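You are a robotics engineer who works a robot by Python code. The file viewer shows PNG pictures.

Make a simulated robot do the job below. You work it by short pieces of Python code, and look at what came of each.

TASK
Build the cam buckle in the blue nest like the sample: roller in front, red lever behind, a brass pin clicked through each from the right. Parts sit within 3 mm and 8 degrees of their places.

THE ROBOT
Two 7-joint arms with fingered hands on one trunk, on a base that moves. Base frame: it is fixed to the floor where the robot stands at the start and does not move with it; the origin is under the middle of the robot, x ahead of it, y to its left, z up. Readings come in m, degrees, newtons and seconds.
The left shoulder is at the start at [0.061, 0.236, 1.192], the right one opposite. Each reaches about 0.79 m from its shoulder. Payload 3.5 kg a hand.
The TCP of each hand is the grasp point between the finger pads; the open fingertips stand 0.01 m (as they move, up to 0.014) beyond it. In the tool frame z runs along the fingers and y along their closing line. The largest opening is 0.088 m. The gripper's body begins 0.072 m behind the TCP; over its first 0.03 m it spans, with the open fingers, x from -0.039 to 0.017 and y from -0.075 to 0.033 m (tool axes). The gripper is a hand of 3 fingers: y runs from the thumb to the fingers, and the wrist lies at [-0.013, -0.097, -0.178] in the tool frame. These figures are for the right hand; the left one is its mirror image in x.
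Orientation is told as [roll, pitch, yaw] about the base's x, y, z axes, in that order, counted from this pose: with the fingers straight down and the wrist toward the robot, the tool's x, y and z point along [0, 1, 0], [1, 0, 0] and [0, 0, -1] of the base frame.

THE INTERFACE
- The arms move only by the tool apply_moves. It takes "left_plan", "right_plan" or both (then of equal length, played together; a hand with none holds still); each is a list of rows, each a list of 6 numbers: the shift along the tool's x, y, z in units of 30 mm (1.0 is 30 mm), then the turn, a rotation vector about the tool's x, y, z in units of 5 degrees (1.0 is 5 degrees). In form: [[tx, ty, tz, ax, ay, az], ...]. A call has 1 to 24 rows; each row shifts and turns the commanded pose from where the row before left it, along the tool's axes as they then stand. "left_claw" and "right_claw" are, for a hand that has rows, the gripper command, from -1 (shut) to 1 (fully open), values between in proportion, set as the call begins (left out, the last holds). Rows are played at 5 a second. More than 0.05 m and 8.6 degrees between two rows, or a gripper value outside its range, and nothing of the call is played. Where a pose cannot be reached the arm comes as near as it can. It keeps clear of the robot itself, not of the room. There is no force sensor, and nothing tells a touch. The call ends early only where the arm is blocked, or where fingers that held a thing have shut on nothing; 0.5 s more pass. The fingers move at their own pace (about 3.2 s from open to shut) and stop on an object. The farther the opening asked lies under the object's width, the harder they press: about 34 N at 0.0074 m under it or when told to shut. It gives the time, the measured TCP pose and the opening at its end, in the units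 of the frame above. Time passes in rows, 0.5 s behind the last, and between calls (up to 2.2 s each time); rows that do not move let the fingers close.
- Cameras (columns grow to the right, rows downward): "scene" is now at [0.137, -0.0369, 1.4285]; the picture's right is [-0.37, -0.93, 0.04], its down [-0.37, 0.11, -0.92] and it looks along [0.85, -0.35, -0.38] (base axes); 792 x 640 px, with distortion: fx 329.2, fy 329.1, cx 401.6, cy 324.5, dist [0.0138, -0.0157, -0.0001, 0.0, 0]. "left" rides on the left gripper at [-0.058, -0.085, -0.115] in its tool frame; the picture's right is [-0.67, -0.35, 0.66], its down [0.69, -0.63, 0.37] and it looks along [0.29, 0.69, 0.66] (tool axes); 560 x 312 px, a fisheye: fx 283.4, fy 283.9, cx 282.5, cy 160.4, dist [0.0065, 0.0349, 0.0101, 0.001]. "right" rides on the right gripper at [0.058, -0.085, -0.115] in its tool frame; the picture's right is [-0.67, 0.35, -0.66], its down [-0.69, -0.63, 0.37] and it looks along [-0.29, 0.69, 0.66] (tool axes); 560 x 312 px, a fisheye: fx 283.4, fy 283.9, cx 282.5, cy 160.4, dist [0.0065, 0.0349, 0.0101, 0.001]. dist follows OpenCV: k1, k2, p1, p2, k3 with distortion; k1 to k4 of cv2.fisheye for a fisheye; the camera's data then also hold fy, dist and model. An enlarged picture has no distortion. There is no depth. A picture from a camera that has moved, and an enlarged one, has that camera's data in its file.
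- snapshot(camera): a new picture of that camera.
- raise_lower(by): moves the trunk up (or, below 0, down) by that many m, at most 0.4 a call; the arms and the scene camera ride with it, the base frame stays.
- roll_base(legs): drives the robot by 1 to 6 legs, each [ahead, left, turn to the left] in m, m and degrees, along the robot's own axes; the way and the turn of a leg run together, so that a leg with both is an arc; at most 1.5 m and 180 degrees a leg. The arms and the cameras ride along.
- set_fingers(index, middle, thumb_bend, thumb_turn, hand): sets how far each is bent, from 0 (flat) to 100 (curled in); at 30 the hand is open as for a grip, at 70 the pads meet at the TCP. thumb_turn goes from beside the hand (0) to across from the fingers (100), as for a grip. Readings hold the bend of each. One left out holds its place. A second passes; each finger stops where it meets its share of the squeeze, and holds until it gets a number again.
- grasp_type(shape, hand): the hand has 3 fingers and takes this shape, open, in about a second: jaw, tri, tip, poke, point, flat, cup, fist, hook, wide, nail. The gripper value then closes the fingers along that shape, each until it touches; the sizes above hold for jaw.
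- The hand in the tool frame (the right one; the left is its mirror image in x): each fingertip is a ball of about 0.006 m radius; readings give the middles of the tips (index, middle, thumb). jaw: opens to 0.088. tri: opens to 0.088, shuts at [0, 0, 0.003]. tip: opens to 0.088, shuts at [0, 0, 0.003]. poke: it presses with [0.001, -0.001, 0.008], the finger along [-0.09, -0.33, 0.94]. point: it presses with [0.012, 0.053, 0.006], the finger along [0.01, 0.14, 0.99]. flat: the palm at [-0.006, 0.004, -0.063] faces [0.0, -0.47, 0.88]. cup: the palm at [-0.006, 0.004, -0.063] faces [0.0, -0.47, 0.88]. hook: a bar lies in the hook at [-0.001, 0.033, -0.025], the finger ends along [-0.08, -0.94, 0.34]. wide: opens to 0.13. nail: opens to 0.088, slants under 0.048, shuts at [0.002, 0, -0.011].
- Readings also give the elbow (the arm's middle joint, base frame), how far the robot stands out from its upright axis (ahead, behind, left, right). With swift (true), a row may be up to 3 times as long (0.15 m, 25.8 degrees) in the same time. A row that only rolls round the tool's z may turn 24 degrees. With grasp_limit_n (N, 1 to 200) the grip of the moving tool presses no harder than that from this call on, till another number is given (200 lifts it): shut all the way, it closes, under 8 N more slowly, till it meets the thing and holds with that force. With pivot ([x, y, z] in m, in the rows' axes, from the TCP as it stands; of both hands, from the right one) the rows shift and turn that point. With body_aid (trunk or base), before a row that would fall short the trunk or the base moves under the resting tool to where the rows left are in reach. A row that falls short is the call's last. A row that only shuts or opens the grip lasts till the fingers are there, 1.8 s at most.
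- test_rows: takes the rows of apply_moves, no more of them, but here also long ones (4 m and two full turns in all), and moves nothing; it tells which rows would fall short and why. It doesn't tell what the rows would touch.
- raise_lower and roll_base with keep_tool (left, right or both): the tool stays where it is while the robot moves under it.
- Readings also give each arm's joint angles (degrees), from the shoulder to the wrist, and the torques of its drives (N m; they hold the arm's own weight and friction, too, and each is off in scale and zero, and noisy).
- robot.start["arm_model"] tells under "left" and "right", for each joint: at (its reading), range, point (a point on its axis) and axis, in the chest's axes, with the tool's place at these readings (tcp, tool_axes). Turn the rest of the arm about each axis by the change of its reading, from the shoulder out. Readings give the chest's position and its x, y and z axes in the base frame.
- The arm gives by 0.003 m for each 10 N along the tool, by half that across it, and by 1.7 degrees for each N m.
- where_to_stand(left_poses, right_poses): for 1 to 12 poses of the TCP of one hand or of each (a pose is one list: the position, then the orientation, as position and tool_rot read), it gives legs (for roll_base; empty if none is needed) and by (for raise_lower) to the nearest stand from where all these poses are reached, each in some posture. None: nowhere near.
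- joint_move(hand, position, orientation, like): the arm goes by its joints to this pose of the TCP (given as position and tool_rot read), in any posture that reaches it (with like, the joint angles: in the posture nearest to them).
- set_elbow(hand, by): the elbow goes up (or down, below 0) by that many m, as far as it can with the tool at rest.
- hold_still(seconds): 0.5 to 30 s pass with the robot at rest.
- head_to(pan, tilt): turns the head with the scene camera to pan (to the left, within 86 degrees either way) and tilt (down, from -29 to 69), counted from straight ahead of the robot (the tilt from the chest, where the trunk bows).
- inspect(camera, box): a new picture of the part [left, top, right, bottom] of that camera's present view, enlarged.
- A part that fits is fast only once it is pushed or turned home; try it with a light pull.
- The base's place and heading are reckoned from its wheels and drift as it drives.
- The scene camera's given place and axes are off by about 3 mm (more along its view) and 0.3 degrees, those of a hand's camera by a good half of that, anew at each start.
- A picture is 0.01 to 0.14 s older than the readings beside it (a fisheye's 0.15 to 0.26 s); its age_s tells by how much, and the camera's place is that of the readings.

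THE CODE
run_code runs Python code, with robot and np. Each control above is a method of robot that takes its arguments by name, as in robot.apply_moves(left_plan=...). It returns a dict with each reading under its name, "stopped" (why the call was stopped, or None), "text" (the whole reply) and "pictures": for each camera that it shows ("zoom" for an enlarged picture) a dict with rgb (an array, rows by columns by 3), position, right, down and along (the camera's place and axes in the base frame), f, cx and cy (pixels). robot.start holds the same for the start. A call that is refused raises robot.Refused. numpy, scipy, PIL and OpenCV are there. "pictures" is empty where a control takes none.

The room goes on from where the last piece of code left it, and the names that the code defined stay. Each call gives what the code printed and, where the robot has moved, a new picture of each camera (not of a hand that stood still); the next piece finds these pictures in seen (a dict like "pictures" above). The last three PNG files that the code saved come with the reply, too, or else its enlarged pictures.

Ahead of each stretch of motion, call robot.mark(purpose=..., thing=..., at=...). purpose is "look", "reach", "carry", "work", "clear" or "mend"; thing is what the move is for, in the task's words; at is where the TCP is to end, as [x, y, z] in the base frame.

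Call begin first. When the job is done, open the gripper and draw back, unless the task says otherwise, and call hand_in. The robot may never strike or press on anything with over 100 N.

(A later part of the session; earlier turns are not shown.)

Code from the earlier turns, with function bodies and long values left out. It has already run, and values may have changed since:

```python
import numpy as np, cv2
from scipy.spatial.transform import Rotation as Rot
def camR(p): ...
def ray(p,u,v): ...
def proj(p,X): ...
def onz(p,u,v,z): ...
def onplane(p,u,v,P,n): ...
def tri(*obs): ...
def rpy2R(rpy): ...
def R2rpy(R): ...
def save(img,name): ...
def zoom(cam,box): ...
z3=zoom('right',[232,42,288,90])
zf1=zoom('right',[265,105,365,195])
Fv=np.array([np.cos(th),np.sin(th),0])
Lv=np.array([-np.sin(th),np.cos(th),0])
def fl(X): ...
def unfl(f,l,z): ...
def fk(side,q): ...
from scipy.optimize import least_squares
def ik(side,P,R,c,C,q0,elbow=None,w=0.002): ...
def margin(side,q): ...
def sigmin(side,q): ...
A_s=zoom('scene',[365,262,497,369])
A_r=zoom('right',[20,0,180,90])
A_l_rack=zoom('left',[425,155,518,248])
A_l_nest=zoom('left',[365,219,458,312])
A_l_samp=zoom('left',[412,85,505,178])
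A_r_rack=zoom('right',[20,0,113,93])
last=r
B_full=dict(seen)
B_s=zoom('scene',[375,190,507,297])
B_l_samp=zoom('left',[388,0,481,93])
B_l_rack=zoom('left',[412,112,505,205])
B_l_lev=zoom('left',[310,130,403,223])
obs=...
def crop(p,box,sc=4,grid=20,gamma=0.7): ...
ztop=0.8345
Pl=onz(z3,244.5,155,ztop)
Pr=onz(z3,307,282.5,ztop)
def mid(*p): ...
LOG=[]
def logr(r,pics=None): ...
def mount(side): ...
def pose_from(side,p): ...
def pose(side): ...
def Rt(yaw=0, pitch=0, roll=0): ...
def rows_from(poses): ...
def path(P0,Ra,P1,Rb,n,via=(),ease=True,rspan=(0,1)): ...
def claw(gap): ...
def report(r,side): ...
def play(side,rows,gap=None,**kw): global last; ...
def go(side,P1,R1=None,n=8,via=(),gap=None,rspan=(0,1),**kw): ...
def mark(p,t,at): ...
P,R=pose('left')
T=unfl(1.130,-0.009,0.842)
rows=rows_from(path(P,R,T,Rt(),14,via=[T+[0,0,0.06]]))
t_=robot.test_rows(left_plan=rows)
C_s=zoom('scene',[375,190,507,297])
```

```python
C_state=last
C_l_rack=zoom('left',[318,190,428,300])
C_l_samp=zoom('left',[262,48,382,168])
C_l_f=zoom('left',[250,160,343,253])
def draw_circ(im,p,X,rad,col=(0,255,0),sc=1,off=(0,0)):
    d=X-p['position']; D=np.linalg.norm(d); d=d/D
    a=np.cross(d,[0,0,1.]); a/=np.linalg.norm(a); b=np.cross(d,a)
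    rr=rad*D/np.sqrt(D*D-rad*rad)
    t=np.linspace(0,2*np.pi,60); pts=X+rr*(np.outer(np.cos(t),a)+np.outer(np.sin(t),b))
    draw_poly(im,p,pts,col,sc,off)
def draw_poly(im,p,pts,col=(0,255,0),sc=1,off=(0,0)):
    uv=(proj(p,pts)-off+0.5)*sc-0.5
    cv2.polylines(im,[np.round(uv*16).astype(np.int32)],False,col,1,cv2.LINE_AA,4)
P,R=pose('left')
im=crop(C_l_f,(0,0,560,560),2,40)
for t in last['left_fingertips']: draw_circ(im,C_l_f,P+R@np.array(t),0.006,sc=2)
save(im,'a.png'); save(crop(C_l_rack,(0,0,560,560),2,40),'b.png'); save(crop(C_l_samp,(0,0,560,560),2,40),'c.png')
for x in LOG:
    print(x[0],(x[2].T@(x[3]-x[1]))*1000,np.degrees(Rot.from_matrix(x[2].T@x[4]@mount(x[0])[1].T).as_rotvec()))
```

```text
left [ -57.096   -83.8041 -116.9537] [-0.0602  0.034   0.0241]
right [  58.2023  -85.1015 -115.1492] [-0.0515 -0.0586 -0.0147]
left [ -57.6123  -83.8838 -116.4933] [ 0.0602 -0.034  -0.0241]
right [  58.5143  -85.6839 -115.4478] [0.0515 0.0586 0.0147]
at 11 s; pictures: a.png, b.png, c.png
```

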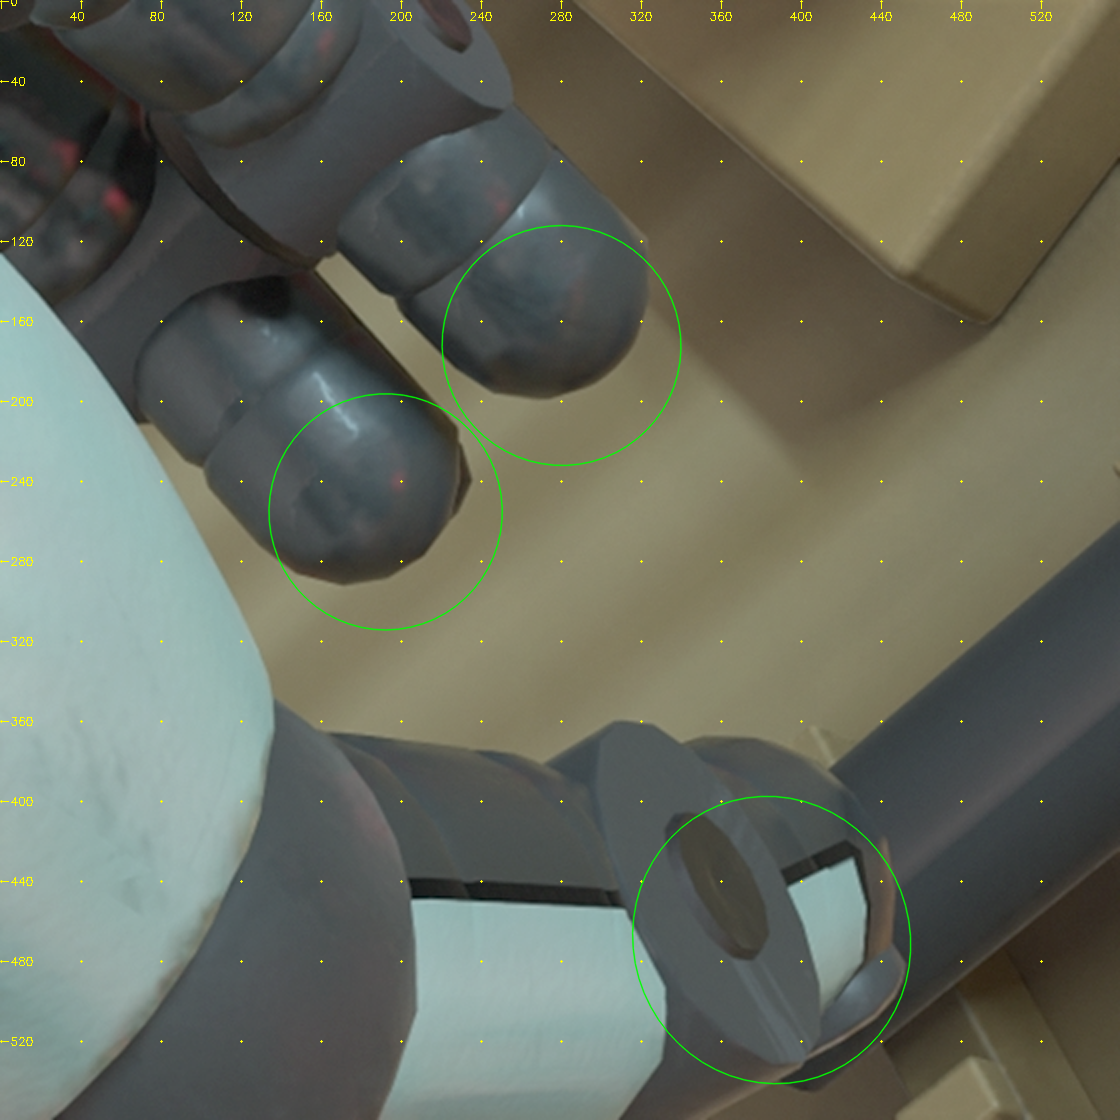

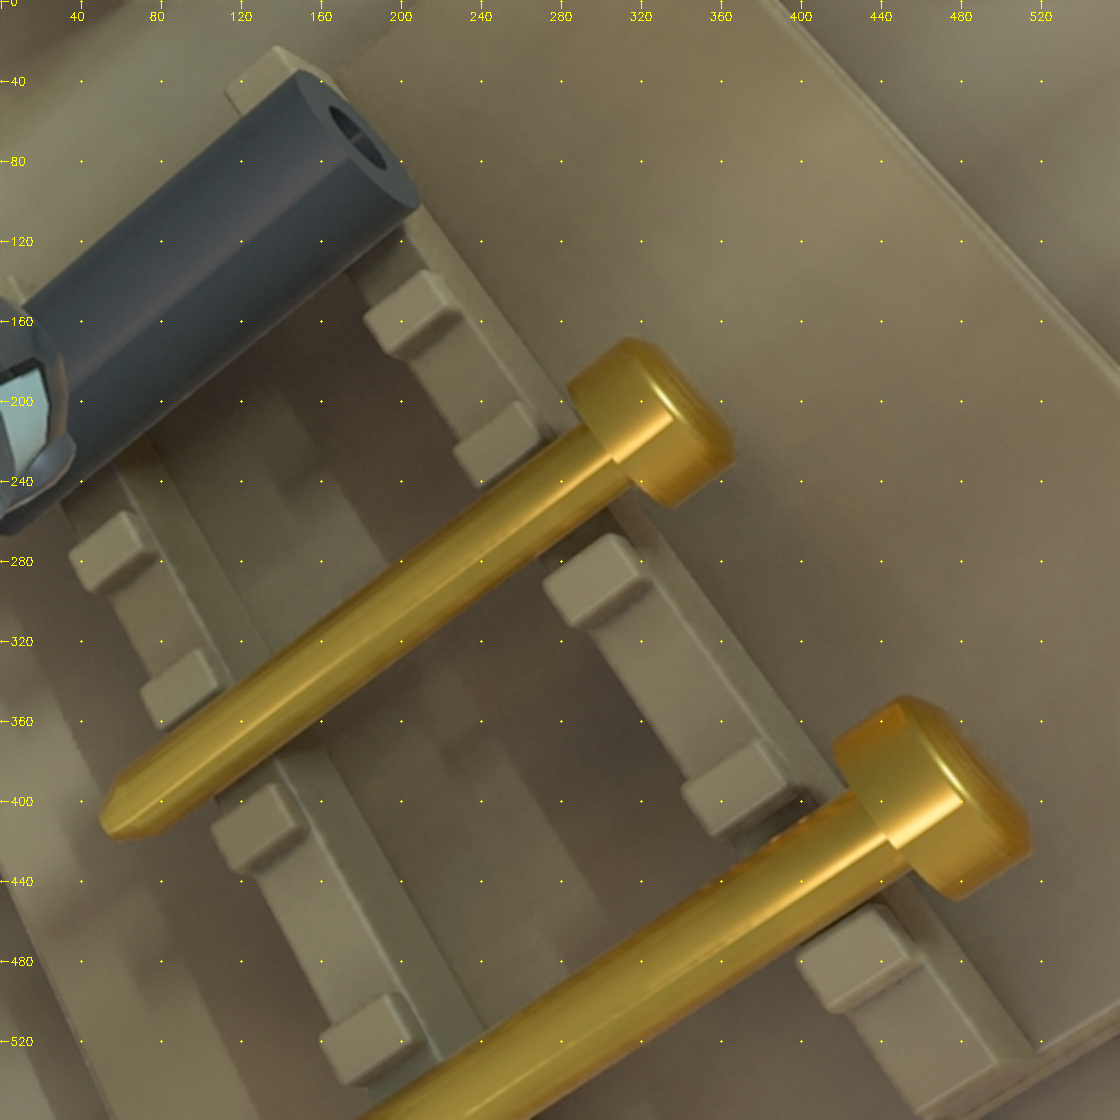

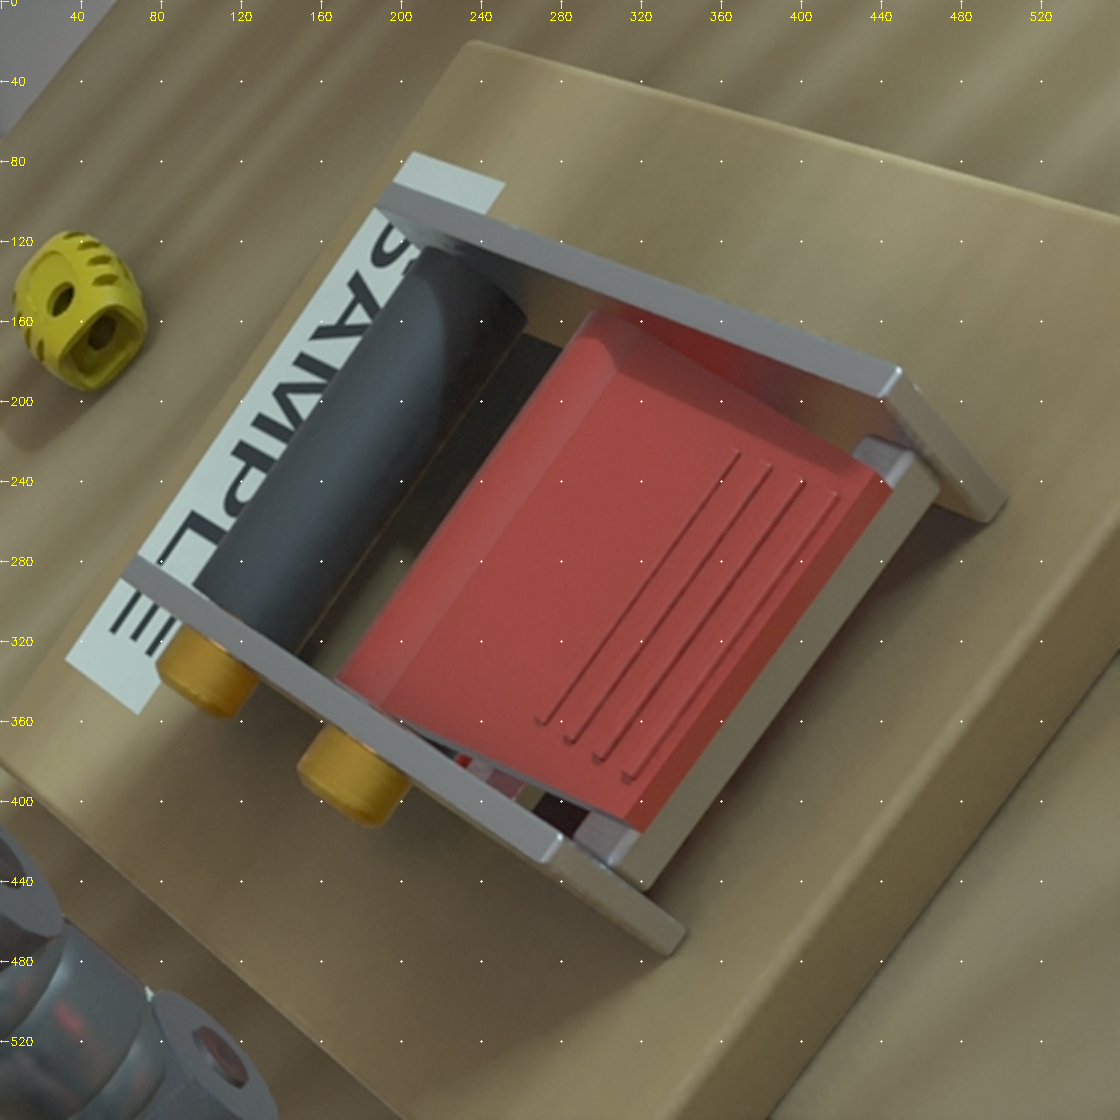

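```python
logr(last,{'left':C_l_f})
def play(side,rows,gap=None,**kw):
    global last
    a={side+'_plan':rows}
    if gap is not None: a[side+'_claw']=claw(gap)
    last=robot.apply_moves(**a,**kw); logr(last,robot.snapshot(camera=side)['pictures']); report(last,side); return last
for nm,cam in [('A_s','scene'),('B_s','scene'),('C_s','scene'),('A_r','right'),('A_r_rack','right'),('zf1','right'),('zf3','right'),('zf2','scene')]+[(n,'left') for n in ['A_l','A_l_rack','A_l_lev','A_l_nest','A_l_samp','B_l_samp','B_l_rack','B_l_lev','C_l','C_l_rack','C_l_samp','C_l_f']]:
    globals()[nm]['cam']=cam
def zoom(cam,box):
    p=robot.inspect(camera=cam,box=[int(b) for b in box])['pictures']['zoom']; p['cam']=cam; return p
def snap(cam):
    p=robot.snapshot(camera=cam)['pictures'][cam]; p['cam']=cam; return p
def subpix(p,u,v,w=5):
    g=cv2.cvtColor(p['rgb'],cv2.COLOR_RGB2GRAY).astype(np.float32)
    c_=cv2.cornerSubPix(g,np.array([[[u,v]]],np.float32),(w,w),(-1,-1),(3,50,0.01))[0,0]
    return (p,float(c_[0]),float(c_[1])) if np.hypot(c_[0]-u,c_[1]-v)<3 else (p,u,v)
OBS={k:v for k,v in obs.items() if k in('p1tip','p2tip','levTR','levTL','pinkhole')}
OBS['p1tip'].append((C_l_rack,54,413))
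OBS['lblA']=[subpix(*o) for o in [(C_l_samp,206,75.5),(B_l_samp,205.5,121),(B_s,740,61),(A_s,668,141),(A_l_samp,232,139)]]+[(A_r,504,323)]
OBS['lblB']=[subpix(*o) for o in [(C_l_samp,252,91),(B_l_samp,252,146),(B_s,738,98),(A_s,666,170),(A_l_samp,264,161)]]+[(A_r,491,326)]
OBS['lblC']=[subpix(*o) for o in [(C_l_samp,32,329),(B_s,523,41),(A_s,503,123),(A_l_samp,79,252)]]+[(A_r,450,257)]
OBS['lblD']=[subpix(*o) for o in [(C_l_samp,68.5,356.5),(B_s,520,77),(A_s,500,151),(A_l_samp,106,278)]]
OBS['yel']=[(C_l_samp,31,148.5),(A_s,595,57),(A_l_samp,80,132)]
OBS['sfar']=[(C_l_samp,450,183),(B_l_samp,474,269),(B_s,713,236),(A_s,643,281),(A_l_samp,411,284)]
OBS['snear']=[(C_l_samp,271,431),(B_l_samp,268,431),(B_s,541,222),(A_s,515,268),(A_l_samp,281,378)]
OBS['rolR']=[(C_l_rack,178.5,68.5),(B_s,458,358),(B_l_rack,274.5,117),(A_l_rack,251,172),(A_r_rack,376,259)]
OBS['lugR1']=[(C_l_rack,203,151.5),(B_l_rack,273,179),(A_l_rack,254,205),(B_s,426,390),(A_r_rack,341,255)]
OBS['lugL1']=[(C_l_rack,52,271),(B_l_rack,117,245),(A_l_rack,164,236),(B_s,329,359),(A_r_rack,307,200)]
OBS['lugR3']=[(C_l_rack,294,286),(B_l_rack,336,272),(A_l_rack,288,262),(B_s,401,444),(A_r_rack,281,249)]
OBS['lugL3']=[(C_l_rack,126,411),(B_l_rack,169,338),(A_l_rack,194,291),(B_s,302,413),(A_r_rack,244,194)]
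OBS['lugR5']=[(C_l_rack,426,477),(B_l_rack,416,392),(A_l_rack,334,334),(B_s,371,512),(A_r_rack,206,246)]
OBS['lugL2']=[(C_l_rack,88,340),(B_l_rack,143,293),(A_l_rack,180,265)]
tiles=[]
for k,o in OBS.items():
    row=[]
    for p,u,v in o:
        t=cv2.getRectSubPix(p['rgb'],(31,31),(float(u),float(v))); t=(255*(t/255.)**0.6).astype(np.uint8)
        t=cv2.resize(t,None,fx=3,fy=3,interpolation=cv2.INTER_CUBIC); cv2.circle(t,(46,46),1,(0,255,0),-1); row.append(t)
    while len(row)<6: row.append(np.zeros((93,93,3),np.uint8))
    row=np.hstack(row); cv2.putText(row,k,(2,12),0,0.4,(255,255,0),1); tiles.append(row)
if len(tiles)%2: tiles.append(tiles[0]*0)
h=len(tiles)//2; save(np.hstack([np.vstack(tiles[:h]),np.vstack(tiles[h:])]),'a.png')

M0={sd:mount(sd) for sd in ['left','right']}
TIPOBS=[(C_l_f,267,142,C_state['left_fingertips'][0]),(C_l_f,174.5,236,C_state['left_fingertips'][1]),(C_l_f,368,437,C_state['left_fingertips'][2]),
        (zf1,142,297,robot.start['right_fingertips'][0]),(zf1,217,377,robot.start['right_fingertips'][1])]
CAL={k:np.zeros(6) for k in ['scene','left','right']}; SN={}
def skey(p): return (p['cam'],)+tuple(np.round(p['position'],4))+tuple(np.round(p['along'],4))
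def corr(p,cal=None,sn=None):
    cal=CAL[p['cam']] if cal is None else cal
    sn=SN.get(skey(p),np.zeros(6)) if sn is None else sn
    if '_R' not in p: p['_R']=camR(p)
    R=p['_R']; d=cal+sn
    R2=R@Rot.from_rotvec(np.radians(d[3:])).as_matrix()
    q=dict(p); q['position']=np.array(p['position'])+R@d[:3]*1e-3; q['right'],q['down'],q['along']=R2.T
    return q
def BA(snsig=(0.3,0.04),verbose=True):
    global PTS
    names=list(OBS); keys=sorted({skey(o[0]) for v in OBS.values() for o in v}); cams=['scene','left','right']
    X0=np.array([tri(*[(corr(p),u,v) for p,u,v in OBS[k]])[0] for k in names])*1000
    x0=np.r_[np.concatenate([CAL[k] for k in cams]),np.zeros(6*len(keys)),X0.ravel()]
    def res(x):
        cal=dict(zip(cams,x[:18].reshape(3,6))); sn=dict(zip(keys,x[18:18+6*len(keys)].reshape(-1,6))); X=x[18+6*len(keys):].reshape(-1,3)/1000
        groups={}
        for i,k in enumerate(names):
            for p,u,v in OBS[k]: groups.setdefault(id(p),[p,[],[]]); groups[id(p)][1].append(i); groups[id(p)][2].append((u,v))
        out=[]; res.lab=[]
        for p,ii,uv in groups.values():
            out.append((proj(corr(p,cal[p['cam']],sn[skey(p)]),X[ii])-uv).ravel()/1.0); res.lab+=[(names[i],skey(p)[:4]) for i in ii]
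        for p,u,v,t in TIPOBS:
            P,R=pose_from(p['cam'],p); out.append((proj(corr(p,cal[p['cam']],np.zeros(6)),P+R@np.array(t))[0]-(u,v))/4)
        out.append(cal['scene']/[3,3,5,.3,.3,.3])
        for k in cams[1:]: out.append(cal[k]/[1.7,1.7,2.8,.17,.17,.17])
        for k in keys: out.append(sn[k]/np.repeat(snsig,3))
        return np.concatenate(out)
    o=least_squares(res,x0,loss='soft_l1',f_scale=2.0); x=o.x
    for i,k in enumerate(cams): CAL[k]=x[6*i:6*i+6]
    for i,k in enumerate(keys): SN[k]=x[18+6*i:24+6*i]
    PTS=dict(zip(names,x[18+6*len(keys):].reshape(-1,3)/1000))
    sd=np.sqrt(np.diag(np.linalg.inv(o.jac.T@o.jac))); f=res(x); n=len(res.lab); e=f[:2*n].reshape(-1,2)
    print('rms px',np.sqrt((e**2).mean()).round(2),'tips',(f[2*n:2*n+2*len(TIPOBS)]*4).round(1))
    for l,ee in zip(res.lab,e):
        if np.hypot(*ee)>2.5: print('  big',l,ee.round(1))
    for i,k in enumerate(cams): print(k,CAL[k].round(2),'+-',sd[6*i:6*i+6].round(2))
    if verbose:
        for k in keys: print(k[0],np.array(k[1:4]),SN[k].round(2))
        for i,k in enumerate(names): print(k,fl(PTS[k]),sd[18+6*len(keys)+3*i:][:3].round(2))
BA()
```

```text
rms px 0.91 tips [-1.6  6.7  4.3 -5.1 -1.   0.6  0.9  4.7 -0.8 -9.4]
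  big ('snear', ('scene', np.float64(0.6032), np.float64(-0.4292), np.float64(1.235))) [ 4.3 -3.3]
  big ('lugR5', ('left', np.float64(0.87), np.float64(-0.4499), np.float64(1.2606))) [-0.9 -3.7]
  big ('snear', ('left', np.float64(0.9149), np.float64(-0.4571), np.float64(1.0681))) [1.4 3.7]
  big ('snear', ('left', np.float64(0.87), np.float64(-0.4499), np.float64(1.2606))) [-2.9 -3. ]
scene [ 0.02 -1.15  3.44 -0.1   0.1   0.01] +- [1.32 1.26 1.46 0.12 0.11 0.12]
left [ 0.1   1.98 -1.93 -0.14  0.22 -0.06] +- [0.34 0.48 1.33 0.11 0.09 0.1 ]
right [-0.08 -0.23 -0.75 -0.   -0.04 -0.14] +- [0.59 0.63 1.47 0.12 0.13 0.09]
left [ 0.87   -0.4499  1.2606] [ 0.14 -0.02 -0.37 -0.01  0.04 -0.01]
left [ 0.9011 -0.5356  0.9589] [-0.55  0.2  -0.32  0.01 -0.03  0.02]
left [ 0.9149 -0.4571  1.0681] [ 0.24 -0.22  1.73 -0.01  0.   -0.01]
right [ 0.6644 -0.7788  1.209 ] [-0.01  0.08 -0.02 -0.01 -0.   -0.01]
scene [ 0.5258 -0.4177  1.3857] [-0.01 -0.13 -0.02  0.03  0.    0.01]
scene [ 0.6032 -0.4292  1.235 ] [ 0.01  0.12  0.03 -0.03 -0.   -0.01]
p1tip [1.099  0.0148 0.8003] [0.96 0.45 1.47]
p2tip [1.0731 0.0148 0.8002] [0.94 0.47 1.54]
levTR [1.1784 0.0878 0.7855] [1.16 0.53 1.6 ]
levTL [1.164  0.1184 0.7865] [1.28 0.57 1.77]
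pinkhole [1.0621 0.0645 0.789 ] [0.95 0.52 1.53]
lblA [ 1.2895 -0.075   0.7946] [1.32 0.63 1.54]
lblB [ 1.2722 -0.0789  0.7943] [1.27 0.6  1.52]
lblC [ 1.2745 -0.0065  0.794 ] [1.38 0.57 1.58]
lblD [ 1.2565 -0.0106  0.7943] [1.37 0.58 1.6 ]
yel [ 1.332  -0.0318  0.7918] [1.54 0.74 1.66]
sfar [ 1.1892 -0.0869  0.8139] [1.1  0.55 1.46]
snear [ 1.1768 -0.0402  0.8152] [1.16 0.53 1.53]
rolR [ 1.1255 -0.0312  0.8046] [0.99 0.43 1.47]
lugR1 [ 1.1152 -0.0258  0.8002] [0.97 0.43 1.47]
lugL1 [1.1154 0.0041 0.8007] [0.97 0.44 1.47]
lugR3 [ 1.0929 -0.0256  0.8012] [0.93 0.43 1.47]
lugL3 [1.093  0.0043 0.8009] [0.94 0.44 1.47]
lugR5 [ 1.0676 -0.0256  0.8008] [0.9  0.44 1.47]
lugL2 [1.1038 0.0043 0.8006] [0.97 0.44 1.51]
at 11 s; pictures: a.png
```

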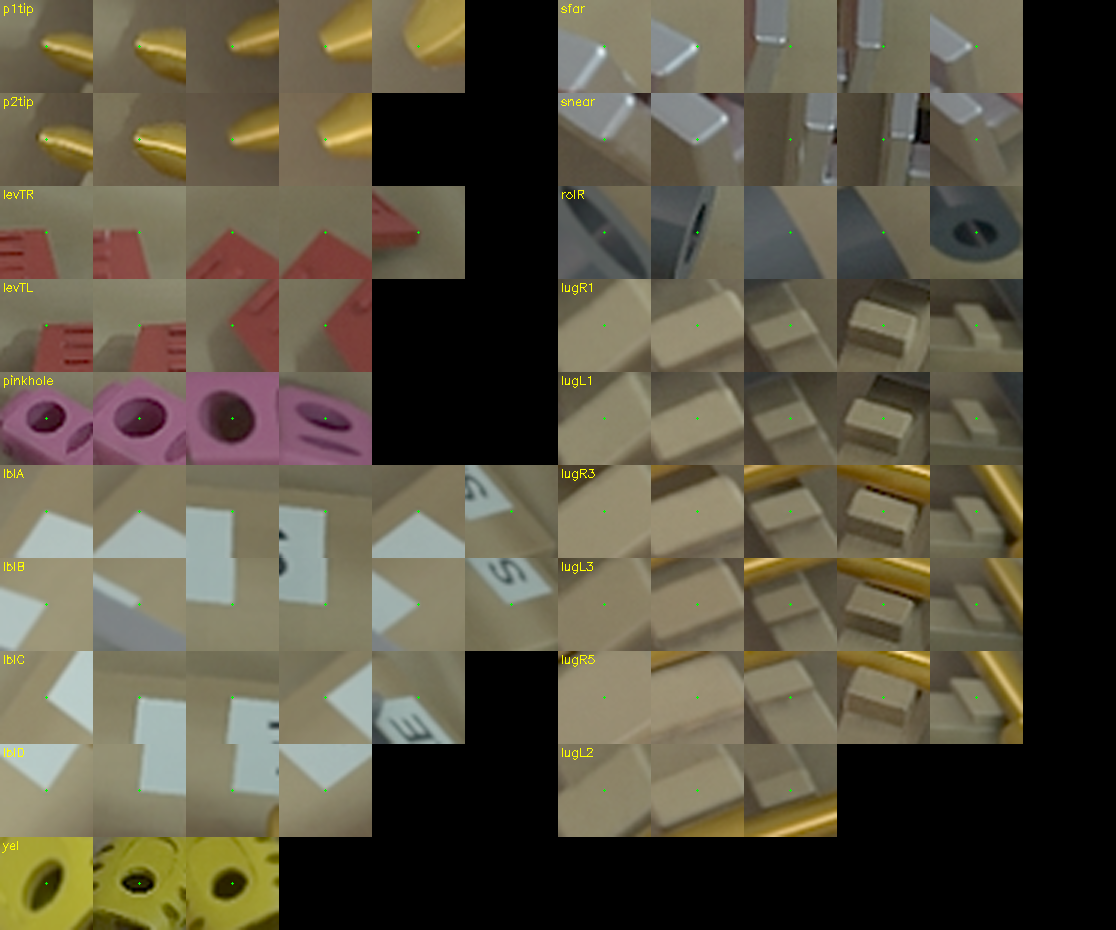

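```python
OBS['snear']=[(C_l_samp,271,430),(B_l_samp,268.5,431),(B_s,546,219),(A_s,518,267.5),(A_l_samp,278,372)]
OBS['sfar']=[(C_l_samp,450,183.5),(B_l_samp,474,269),(B_s,711.5,234.5),(A_s,642,281),(A_l_samp,409,283.5)]
OBS['lugR5'][2]=(A_l_rack,333,329.5)
OBS['lblB'].pop(1)
BA(snsig=(0.5,0.06))
pr=snap('right'); P,R=pose('left')
print(proj(pr,[P,PTS['rolR']]))
im=crop(C_s,(300,130,520,400),4,20)
for t in last['left_fingertips']: draw_circ(im,corr(C_s),P+R@np.array(t),0.006,sc=4,off=(300,130))
save(im,'a.png')
for x in LOG:
    print(x[0],(x[2].T@(x[3]-x[1]))*1000,np.degrees(Rot.from_matrix(x[2].T@x[4]@mount(x[0])[1].T).as_rotvec()))
```

```text
rms px 0.53 tips [-1.7  6.3  4.  -5.3 -0.9  0.8  0.9  5.2 -0.6 -8.6]
scene [-0.29 -1.27  3.98 -0.09  0.1   0.04] +- [1.42 1.39 1.66 0.13 0.13 0.13]
left [ 0.26  2.15 -1.51 -0.11  0.18 -0.03] +- [0.38 0.51 1.47 0.12 0.11 0.11]
right [ 0.   -0.19 -0.29  0.04 -0.06 -0.12] +- [0.59 0.64 1.56 0.13 0.13 0.11]
left [ 0.87   -0.4499  1.2606] [ 0.21  0.04 -0.64  0.    0.05  0.  ]
left [ 0.9011 -0.5356  0.9589] [-0.76  0.24 -0.46  0.01 -0.04  0.02]
left [ 0.9149 -0.4571  1.0681] [ 0.3  -0.38  1.99 -0.02  0.01 -0.03]
right [ 0.6644 -0.7788  1.209 ] [-0.05  0.16 -0.04 -0.   -0.01 -0.01]
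scene [ 0.5258 -0.4177  1.3857] [-0.02 -0.16 -0.    0.02  0.    0.02]
scene [ 0.6032 -0.4292  1.235 ] [ 0.01  0.12  0.04 -0.03 -0.   -0.01]
p1tip [1.0991 0.0151 0.8003] [1.11 0.56 1.68]
p2tip [1.0733 0.0151 0.8001] [1.08 0.57 1.74]
levTR [1.1784 0.088  0.7857] [1.35 0.64 1.83]
levTL [1.1641 0.1185 0.7865] [1.46 0.69 1.99]
pinkhole [1.0622 0.0648 0.7891] [1.1  0.64 1.75]
lblA [ 1.2894 -0.0747  0.7946] [1.49 0.73 1.77]
lblB [ 1.272  -0.0786  0.7945] [1.49 0.7  1.79]
lblC [ 1.2742 -0.0064  0.7943] [1.56 0.67 1.81]
lblD [ 1.2562 -0.0104  0.7946] [1.54 0.67 1.83]
yel [ 1.3315 -0.0316  0.7922] [1.74 0.83 1.9 ]
sfar [ 1.1892 -0.0864  0.814 ] [1.24 0.64 1.67]
snear [ 1.178  -0.0401  0.8145] [1.23 0.58 1.68]
rolR [ 1.1257 -0.0308  0.8045] [1.13 0.53 1.67]
lugR1 [ 1.1154 -0.0254  0.8001] [1.11 0.54 1.68]
lugL1 [1.1155 0.0044 0.8007] [1.12 0.54 1.68]
lugR3 [ 1.0931 -0.0253  0.8011] [1.07 0.54 1.68]
lugL3 [1.0932 0.0046 0.8008] [1.09 0.55 1.68]
lugR5 [ 1.0678 -0.0252  0.8007] [1.04 0.54 1.68]
lugL2 [1.104  0.0046 0.8006] [1.11 0.55 1.72]
[[ 95.5778 -54.1829]
 [ 91.588  -24.8801]]
left [ -57.096   -83.8041 -116.9537] [-0.1497  0.0803  0.069 ]
right [  58.2023  -85.1015 -115.1492] [-0.0515 -0.0586 -0.0147]
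left [ -57.6123  -83.8838 -116.4933] [-0.0294  0.0123  0.0209]
right [  58.5143  -85.6839 -115.4478] [0.0515 0.0586 0.0147]
left [ -59.3367  -84.1177 -117.069 ] [ 0.1791 -0.0925 -0.0899]
at 11 s; pictures: a.png
```

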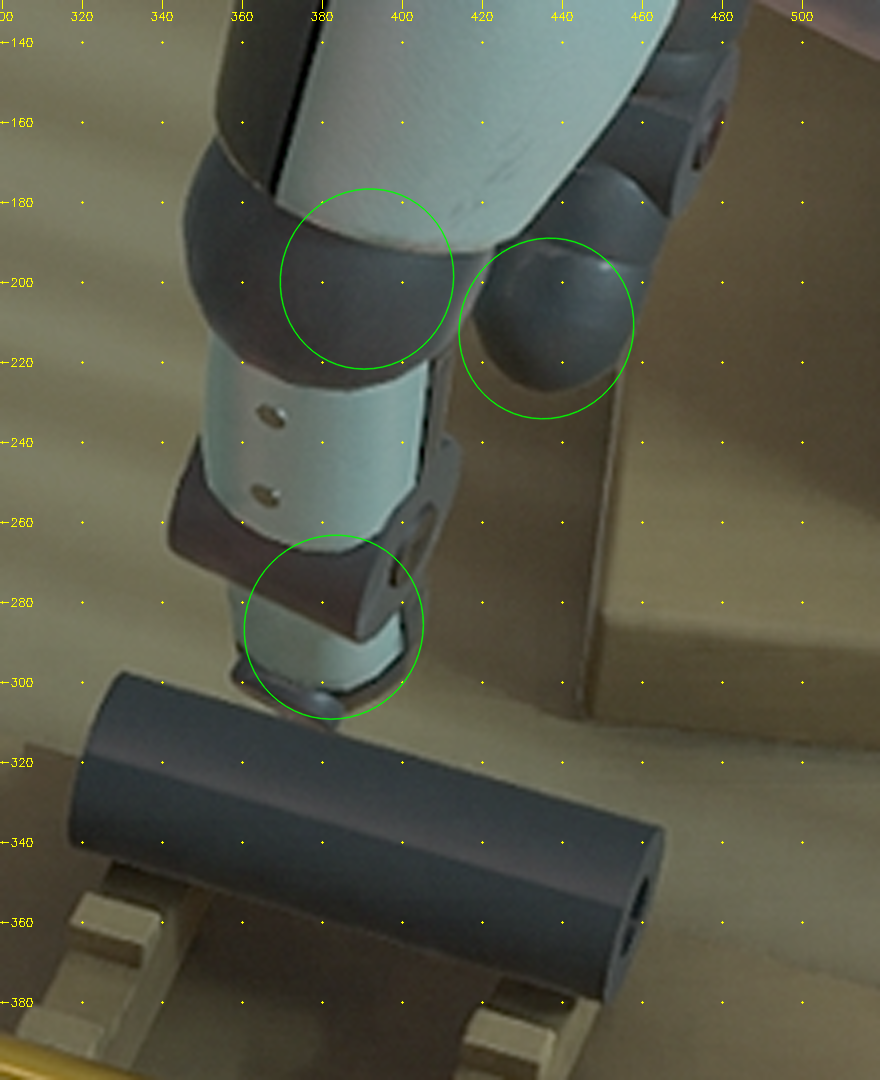

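```python
def pose(side):
    p=snap(side); return pose_from(side,corr(p,np.zeros(6)))
P,R=pose('left'); print(fl(P),R2rpy(R))
T=unfl(1.1265,-0.0112,0.8070)
mark('reach','roller',T)
go('left',T,Rt(-0.2),n=6)
D_state=last
D_l=zoom('left',[255,170,348,263])
D_l2=zoom('left',[300,202,410,312])
D_s=zoom('scene',[375,190,507,297])
P,R=pose('left')
def draw_cyl(im,p,A,B,rad,col=(0,255,255),sc=1,off=(0,0)):
    ax=(B-A)/np.linalg.norm(B-A); v=p['position']-A; v=v-ax*(v@ax); D=np.linalg.norm(v); v/=D; w=np.cross(ax,v)
    t=np.linspace(0,2*np.pi,60); ring=rad*(np.outer(np.cos(t),v)+np.outer(np.sin(t),w))
    draw_poly(im,p,A+ring,col,sc,off); draw_poly(im,p,B+ring,col,sc,off)
    for sg in(1,-1):
        o=rad*(v*rad/D+sg*w*np.sqrt(1-rad*rad/D/D)); draw_poly(im,p,np.linspace(A+o,B+o,20),col,sc,off)
im=crop(D_l,(0,0,560,560),2,40)
for t in last['left_fingertips']: draw_circ(im,corr(D_l),P+R@np.array(t),0.006,sc=2)
draw_cyl(im,corr(D_l),PTS['rolR'],PTS['rolR']+0.041*Lv,0.006,sc=2)
save(im,'a.png'); save(crop(D_s,(250,180,550,520),3,20),'b.png')
```

```text
[ 1.1287 -0.009   0.8423] [  0.1413   0.4477 -26.818 ]
t 12.4 stopped None | pose [ 1.1269 -0.0103  0.8059] [-0.08 -0.1  -0.42] | read [ 1.1272 -0.0095  0.8071] [0.0, 0.0, -27.3]
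  gap 0.021 bend [61.0, 61.0, 61.0, 100.0] tips [[-0.0047, 0.016, 0.0033], [0.0084, 0.016, 0.0032], [-0.0003, -0.017, 0.0024]]
  q [67.1, 12.9, -33.2, 85.1, 53.4, -103.2, 65.8] tau [12.21, 0.46, 2.62, 4.82, 0.08, -0.16, -0.08] elbow [0.8044 0.1499 0.8789] chest [0.4507, -0.4117, 1.0539]
at 12 s; pictures: scene, left, a.png, b.png
```

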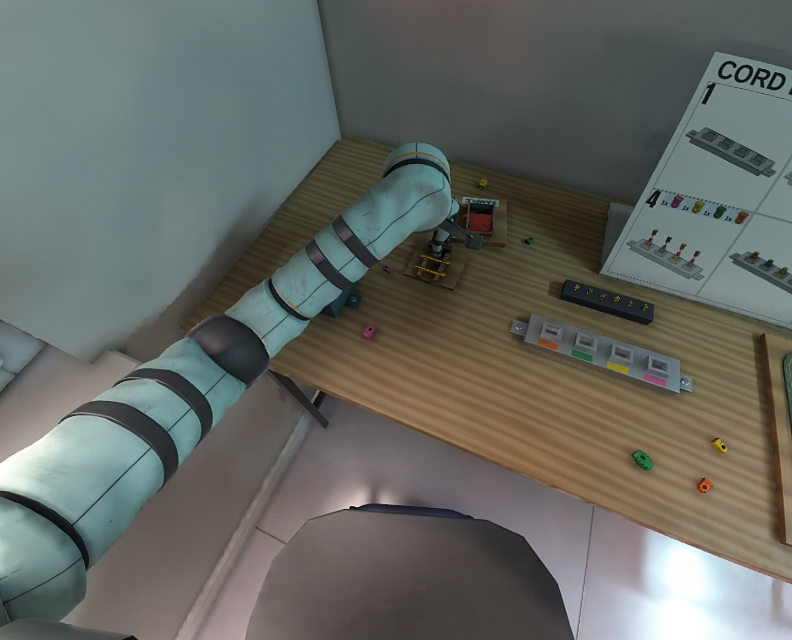

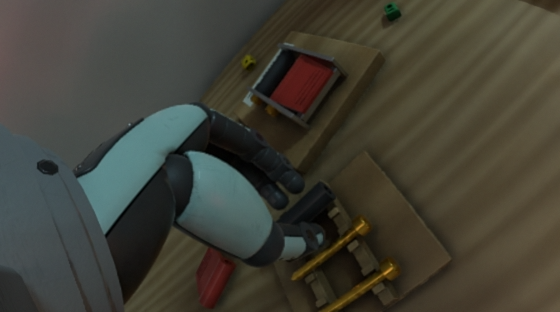

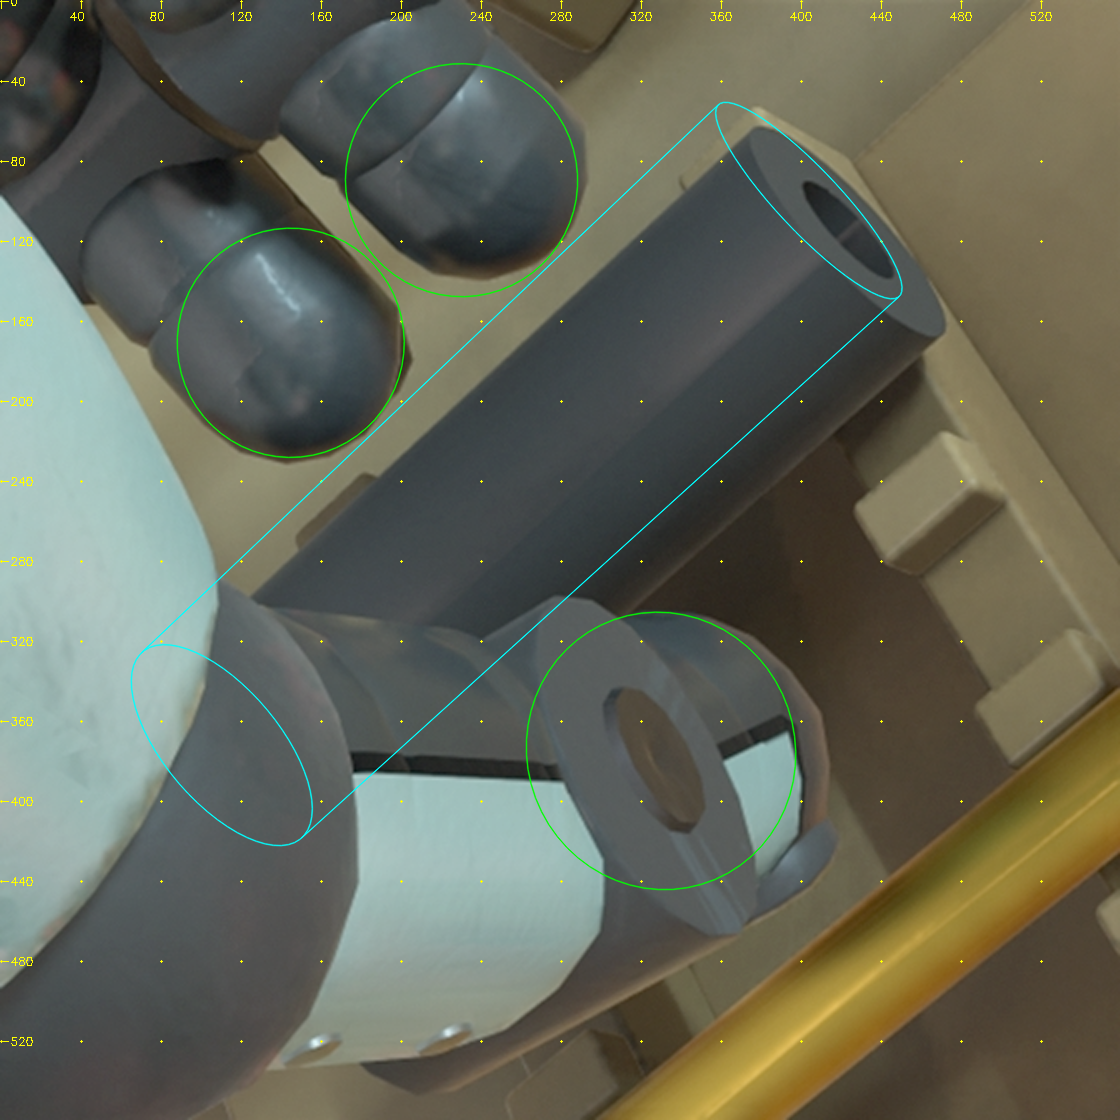

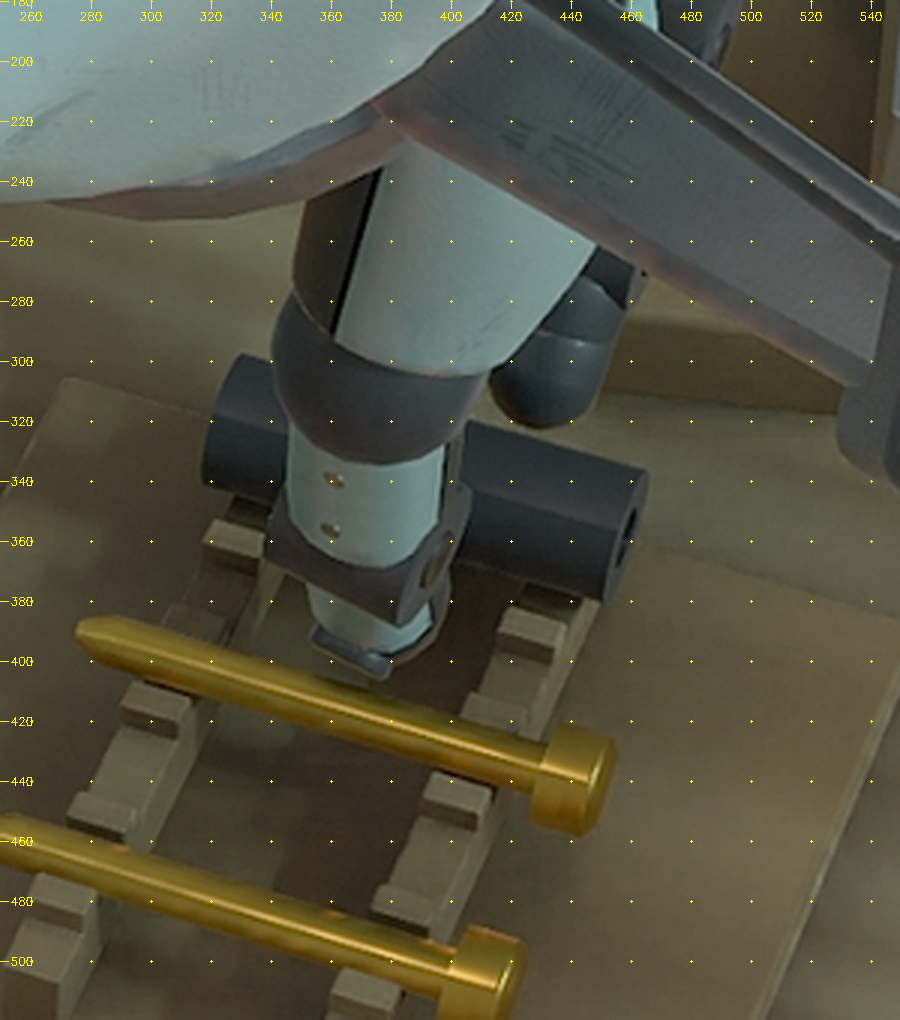

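```python
D_l_samp=zoom('left',[238,30,358,150])
def match(k,p,normal=(0,0,1),size=0.004,search=40,src=None,X=None,tmpl_px=None):
    # find feature k in picture p by warping a patch of an earlier picture
    X=PTS[k] if X is None else X
    pc=corr(p); uv=proj(pc,X)[0]; H,W=p['rgb'].shape[:2]
    if not(8<uv[0]<W-8 and 8<uv[1]<H-8): return None
    d=X-pc['position']; D=np.linalg.norm(d); d/=D
    cands=[o for o in OBS[k] if o[0] is not p and skey(o[0])!=skey(p)] if src is None else [src]
    def cost(o):
        e=X-o[0]['position']; De=np.linalg.norm(e); return np.arccos(np.clip(e@d/De,-1,1))+0.5*abs(np.log(De/D))
    q,u0,v0=min(cands,key=cost); qc=corr(q); n=np.array(normal,float)
    X0=onplane(qc,u0,v0,X,n); uv=proj(pc,X0)[0]
    h=tmpl_px or int(max(10,size*p['f']/D))
    cs=np.array([[-h,-h],[h,-h],[h,h],[-h,h]],float)
    sp=proj(qc,[onplane(pc,*(uv+c_),X,n) for c_ in cs])
    Hm=cv2.getPerspectiveTransform((cs+h).astype(np.float32),sp.astype(np.float32))
    f=lambda a: cv2.GaussianBlur(np.sqrt(a.astype(np.float32)),(0,0),0.8)
    t=cv2.warpPerspective(f(q['rgb']),Hm,(2*h+1,2*h+1),flags=cv2.INTER_LINEAR|cv2.WARP_INVERSE_MAP,borderMode=cv2.BORDER_REPLICATE)
    S=h+search; w=cv2.getRectSubPix(f(p['rgb']),(2*S+1,2*S+1),(float(round(uv[0])),float(round(uv[1]))))
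    m=cv2.matchTemplate(w,t,cv2.TM_CCOEFF_NORMED); iy,ix=np.unravel_index(m.argmax(),m.shape)
    if not(0<ix<m.shape[1]-1 and 0<iy<m.shape[0]-1): return None
    dx=0.5*(m[iy,ix-1]-m[iy,ix+1])/(m[iy,ix-1]-2*m[iy,ix]+m[iy,ix+1]); dy=0.5*(m[iy-1,ix]-m[iy+1,ix])/(m[iy-1,ix]-2*m[iy,ix]+m[iy+1,ix])
    out=np.round(uv)+[ix+dx-search,iy+dy-search]
    return out,float(m.max()),out-uv
def addview(p,keys,thr=0.85,**kw):
    for k in keys:
        if any(skey(o[0])==skey(p) for o in OBS[k]): continue
        m=match(k,p,**kw)
        if m is None: continue
        print(k,m[0].round(1),round(m[1],2),m[2].round(1),'+' if m[1]>thr else '')
        if m[1]>thr: OBS[k].append((p,*m[0]))
OBS['rolR'].append((D_l,423.5,114))
addview(D_l2,['p1tip','lugR1','lugR3','lugL3','lugR5'])
addview(D_l_samp,['lblA','lblB','lblC','lblD','yel','sfar','snear'],size=0.002)
BA(snsig=(0.8,0.12))
def intool(X,p):
    P,R=pose_from(p['cam'],corr(p,np.zeros(6))); return R.T@(X-P)*1000
print('roller right end in tool',intool(PTS['rolR'],D_l),'left end',intool(PTS['rolR']+0.041*Lv,D_l))
save(D_l2['rgb'],'a.png')
```

```text
lugR1 [148.3  43.1] 0.98 [12.5  7.9] +
lugR3 [238.6 190.8] 0.98 [13.3  6.6] +
lugL3 [ 55.2 339.3] 0.95 [16.2  3.1] +
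lugR5 [373.9 408. ] 0.97 [10.9  2.2] +
lblA [216.6  77.2] 0.96 [10.3 10.1] +
lblB [260.7  88.6] 0.9 [10.7 10.2] +
lblC [ 35.3 348.8] 0.99 [11.   7.8] +
lblD [ 68.3 374.3] 1.0 [11.4  8.3] +
yel [ 46.8 168.5] 0.98 [9.6 8. ] +
sfar [433.8 147.7] 0.96 [11.7 17.2] +
snear [242.7 421.6] 0.99 [14.4 13.4] +
rms px 0.53 tips [-1.8  5.3  3.5 -5.6 -0.4  1.6  0.7  5.2 -0.5 -8.5]
scene [-0.99 -0.66  3.75 -0.08  0.08  0.05] +- [1.57 1.51 1.89 0.15 0.15 0.15]
left [ 0.06  2.24 -0.64 -0.14  0.1   0.02] +- [0.4  0.53 1.53 0.13 0.12 0.12]
right [-0.02 -0.18  0.39  0.04 -0.04 -0.11] +- [0.59 0.64 1.72 0.14 0.14 0.13]
left [ 0.87   -0.4499  1.2606] [ 0.16  0.   -0.81  0.02  0.07  0.01]
left [ 0.8978 -0.5335  0.9222] [-1.18 -0.93 -1.49 -0.07 -0.05  0.  ]
left [ 0.9011 -0.5356  0.9589] [ 0.04  0.94  0.42  0.04 -0.05  0.03]
left [ 0.9149 -0.4571  1.0681] [ 0.38 -0.27  2.84 -0.02  0.05 -0.04]
right [ 0.6644 -0.7788  1.209 ] [-0.1   0.41 -0.04 -0.01 -0.03 -0.05]
scene [ 0.5258 -0.4177  1.3857] [-0.08 -0.12 -0.13  0.03  0.01  0.03]
scene [ 0.6032 -0.4292  1.235 ] [ 0.01  0.08  0.22 -0.05 -0.   -0.03]
p1tip [1.1    0.0163 0.7979] [1.23 0.67 1.75]
p2tip [1.074  0.0163 0.7978] [1.2  0.68 1.81]
levTR [1.1796 0.0895 0.7832] [1.52 0.77 1.92]
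levTL [1.1652 0.1203 0.784 ] [1.63 0.82 2.08]
pinkhole [1.063  0.0663 0.7866] [1.24 0.77 1.83]
lblA [ 1.2909 -0.0738  0.7923] [1.65 0.83 1.85]
lblB [ 1.2734 -0.0778  0.7923] [1.62 0.8  1.85]
lblC [ 1.2755 -0.0052  0.7922] [1.7  0.76 1.86]
lblD [ 1.2575 -0.0093  0.7925] [1.66 0.75 1.86]
yel [ 1.3329 -0.0306  0.7902] [1.88 0.9  1.94]
sfar [ 1.1904 -0.0856  0.8116] [1.36 0.72 1.73]
snear [ 1.1791 -0.0391  0.8122] [1.36 0.66 1.72]
rolR [ 1.1266 -0.0297  0.802 ] [1.25 0.64 1.72]
lugR1 [ 1.1163 -0.0244  0.7978] [1.24 0.64 1.74]
lugL1 [1.1164 0.0056 0.7984] [1.25 0.66 1.74]
lugR3 [ 1.0939 -0.0242  0.7986] [1.19 0.64 1.74]
lugL3 [1.094  0.0058 0.7984] [1.21 0.66 1.73]
lugR5 [ 1.0686 -0.0241  0.7985] [1.15 0.65 1.74]
lugL2 [1.1048 0.0058 0.7983] [1.24 0.66 1.78]
roller right end in tool [-19.3317  -0.0715   6.0146] left end [21.6675 -0.3242  5.999 ]
at 12 s; pictures: a.png
```

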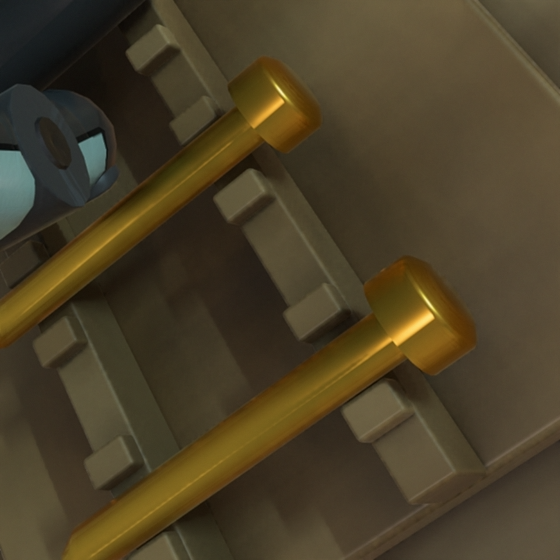

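```python
def nudge(side,df=0,dl=0,dz=0,n=2,yaw=0,pitch=0,roll=0,gap=None,hold=0,**kw):
    P,R=pose(side)
    R1=Rot.from_rotvec(np.radians(yaw*np.array([0,0,1.])+pitch*Lv+roll*Fv)).as_matrix()@R
    rows=rows_from(path(P,R,P+unfl(df,dl,dz)*1e-3,R1,n))+[[0.]*6]*hold
    return play(side,rows,gap,**kw)
mark('reach','roller',unfl(1.1265,-0.011,0.805))
nudge('left',df=-0.2,dl=-0.3,dz=-2.3,n=1)
play('left',[[0.]*6],gap=0.0,grasp_limit_n=8)
E_state=last
E_l=zoom('left',[255,170,348,263]); E_l2=zoom('left',[300,202,410,312]); E_l_samp=zoom('left',[238,30,358,150])
E_s=zoom('scene',[375,190,507,297])
save(crop(E_l,(0,0,560,560),2,40),'a.png'); save(crop(E_s,(250,180,550,520),3,20),'b.png')
```

```text
t 13.0 stopped None | pose [ 1.127  -0.0097  0.8041] [ 0.02 -0.02 -0.37] | read [ 1.1267 -0.0094  0.8044] [0.0, 0.0, -27.3]
  gap 0.021 bend [61.0, 61.0, 61.0, 100.0] tips [[-0.0047, 0.016, 0.0033], [0.0084, 0.016, 0.0032], [-0.0003, -0.017, 0.0024]]
  q [66.9, 12.9, -33.4, 85.0, 53.1, -102.8, 65.6] tau [12.25, 0.75, 2.18, 4.57, 0.02, -0.08, -0.02] elbow [0.8033 0.1515 0.8791] chest [0.4507, -0.4117, 1.0539]
t 14.3 stopped None | pose [ 1.1271 -0.0101  0.804 ] [ 0.01 -0.02 -0.37] | read [ 1.1268 -0.0098  0.8042] [0.0, 0.0, -27.3]
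  gap 0.01 bend [66.0, 67.0, 66.0, 100.0] tips [[-0.0052, 0.0105, 0.0031], [0.0094, 0.01, 0.0023], [-0.0004, -0.0112, 0.0021]]
  q [66.9, 12.9, -33.4, 85.0, 53.1, -102.7, 65.6] tau [12.08, 0.99, 2.41, 4.45, -0.04, -0.22, -0.05] elbow [0.8033 0.1515 0.8791] chest [0.4506, -0.4118, 1.0539]
at 14 s; pictures: scene, left, a.png, b.png
```

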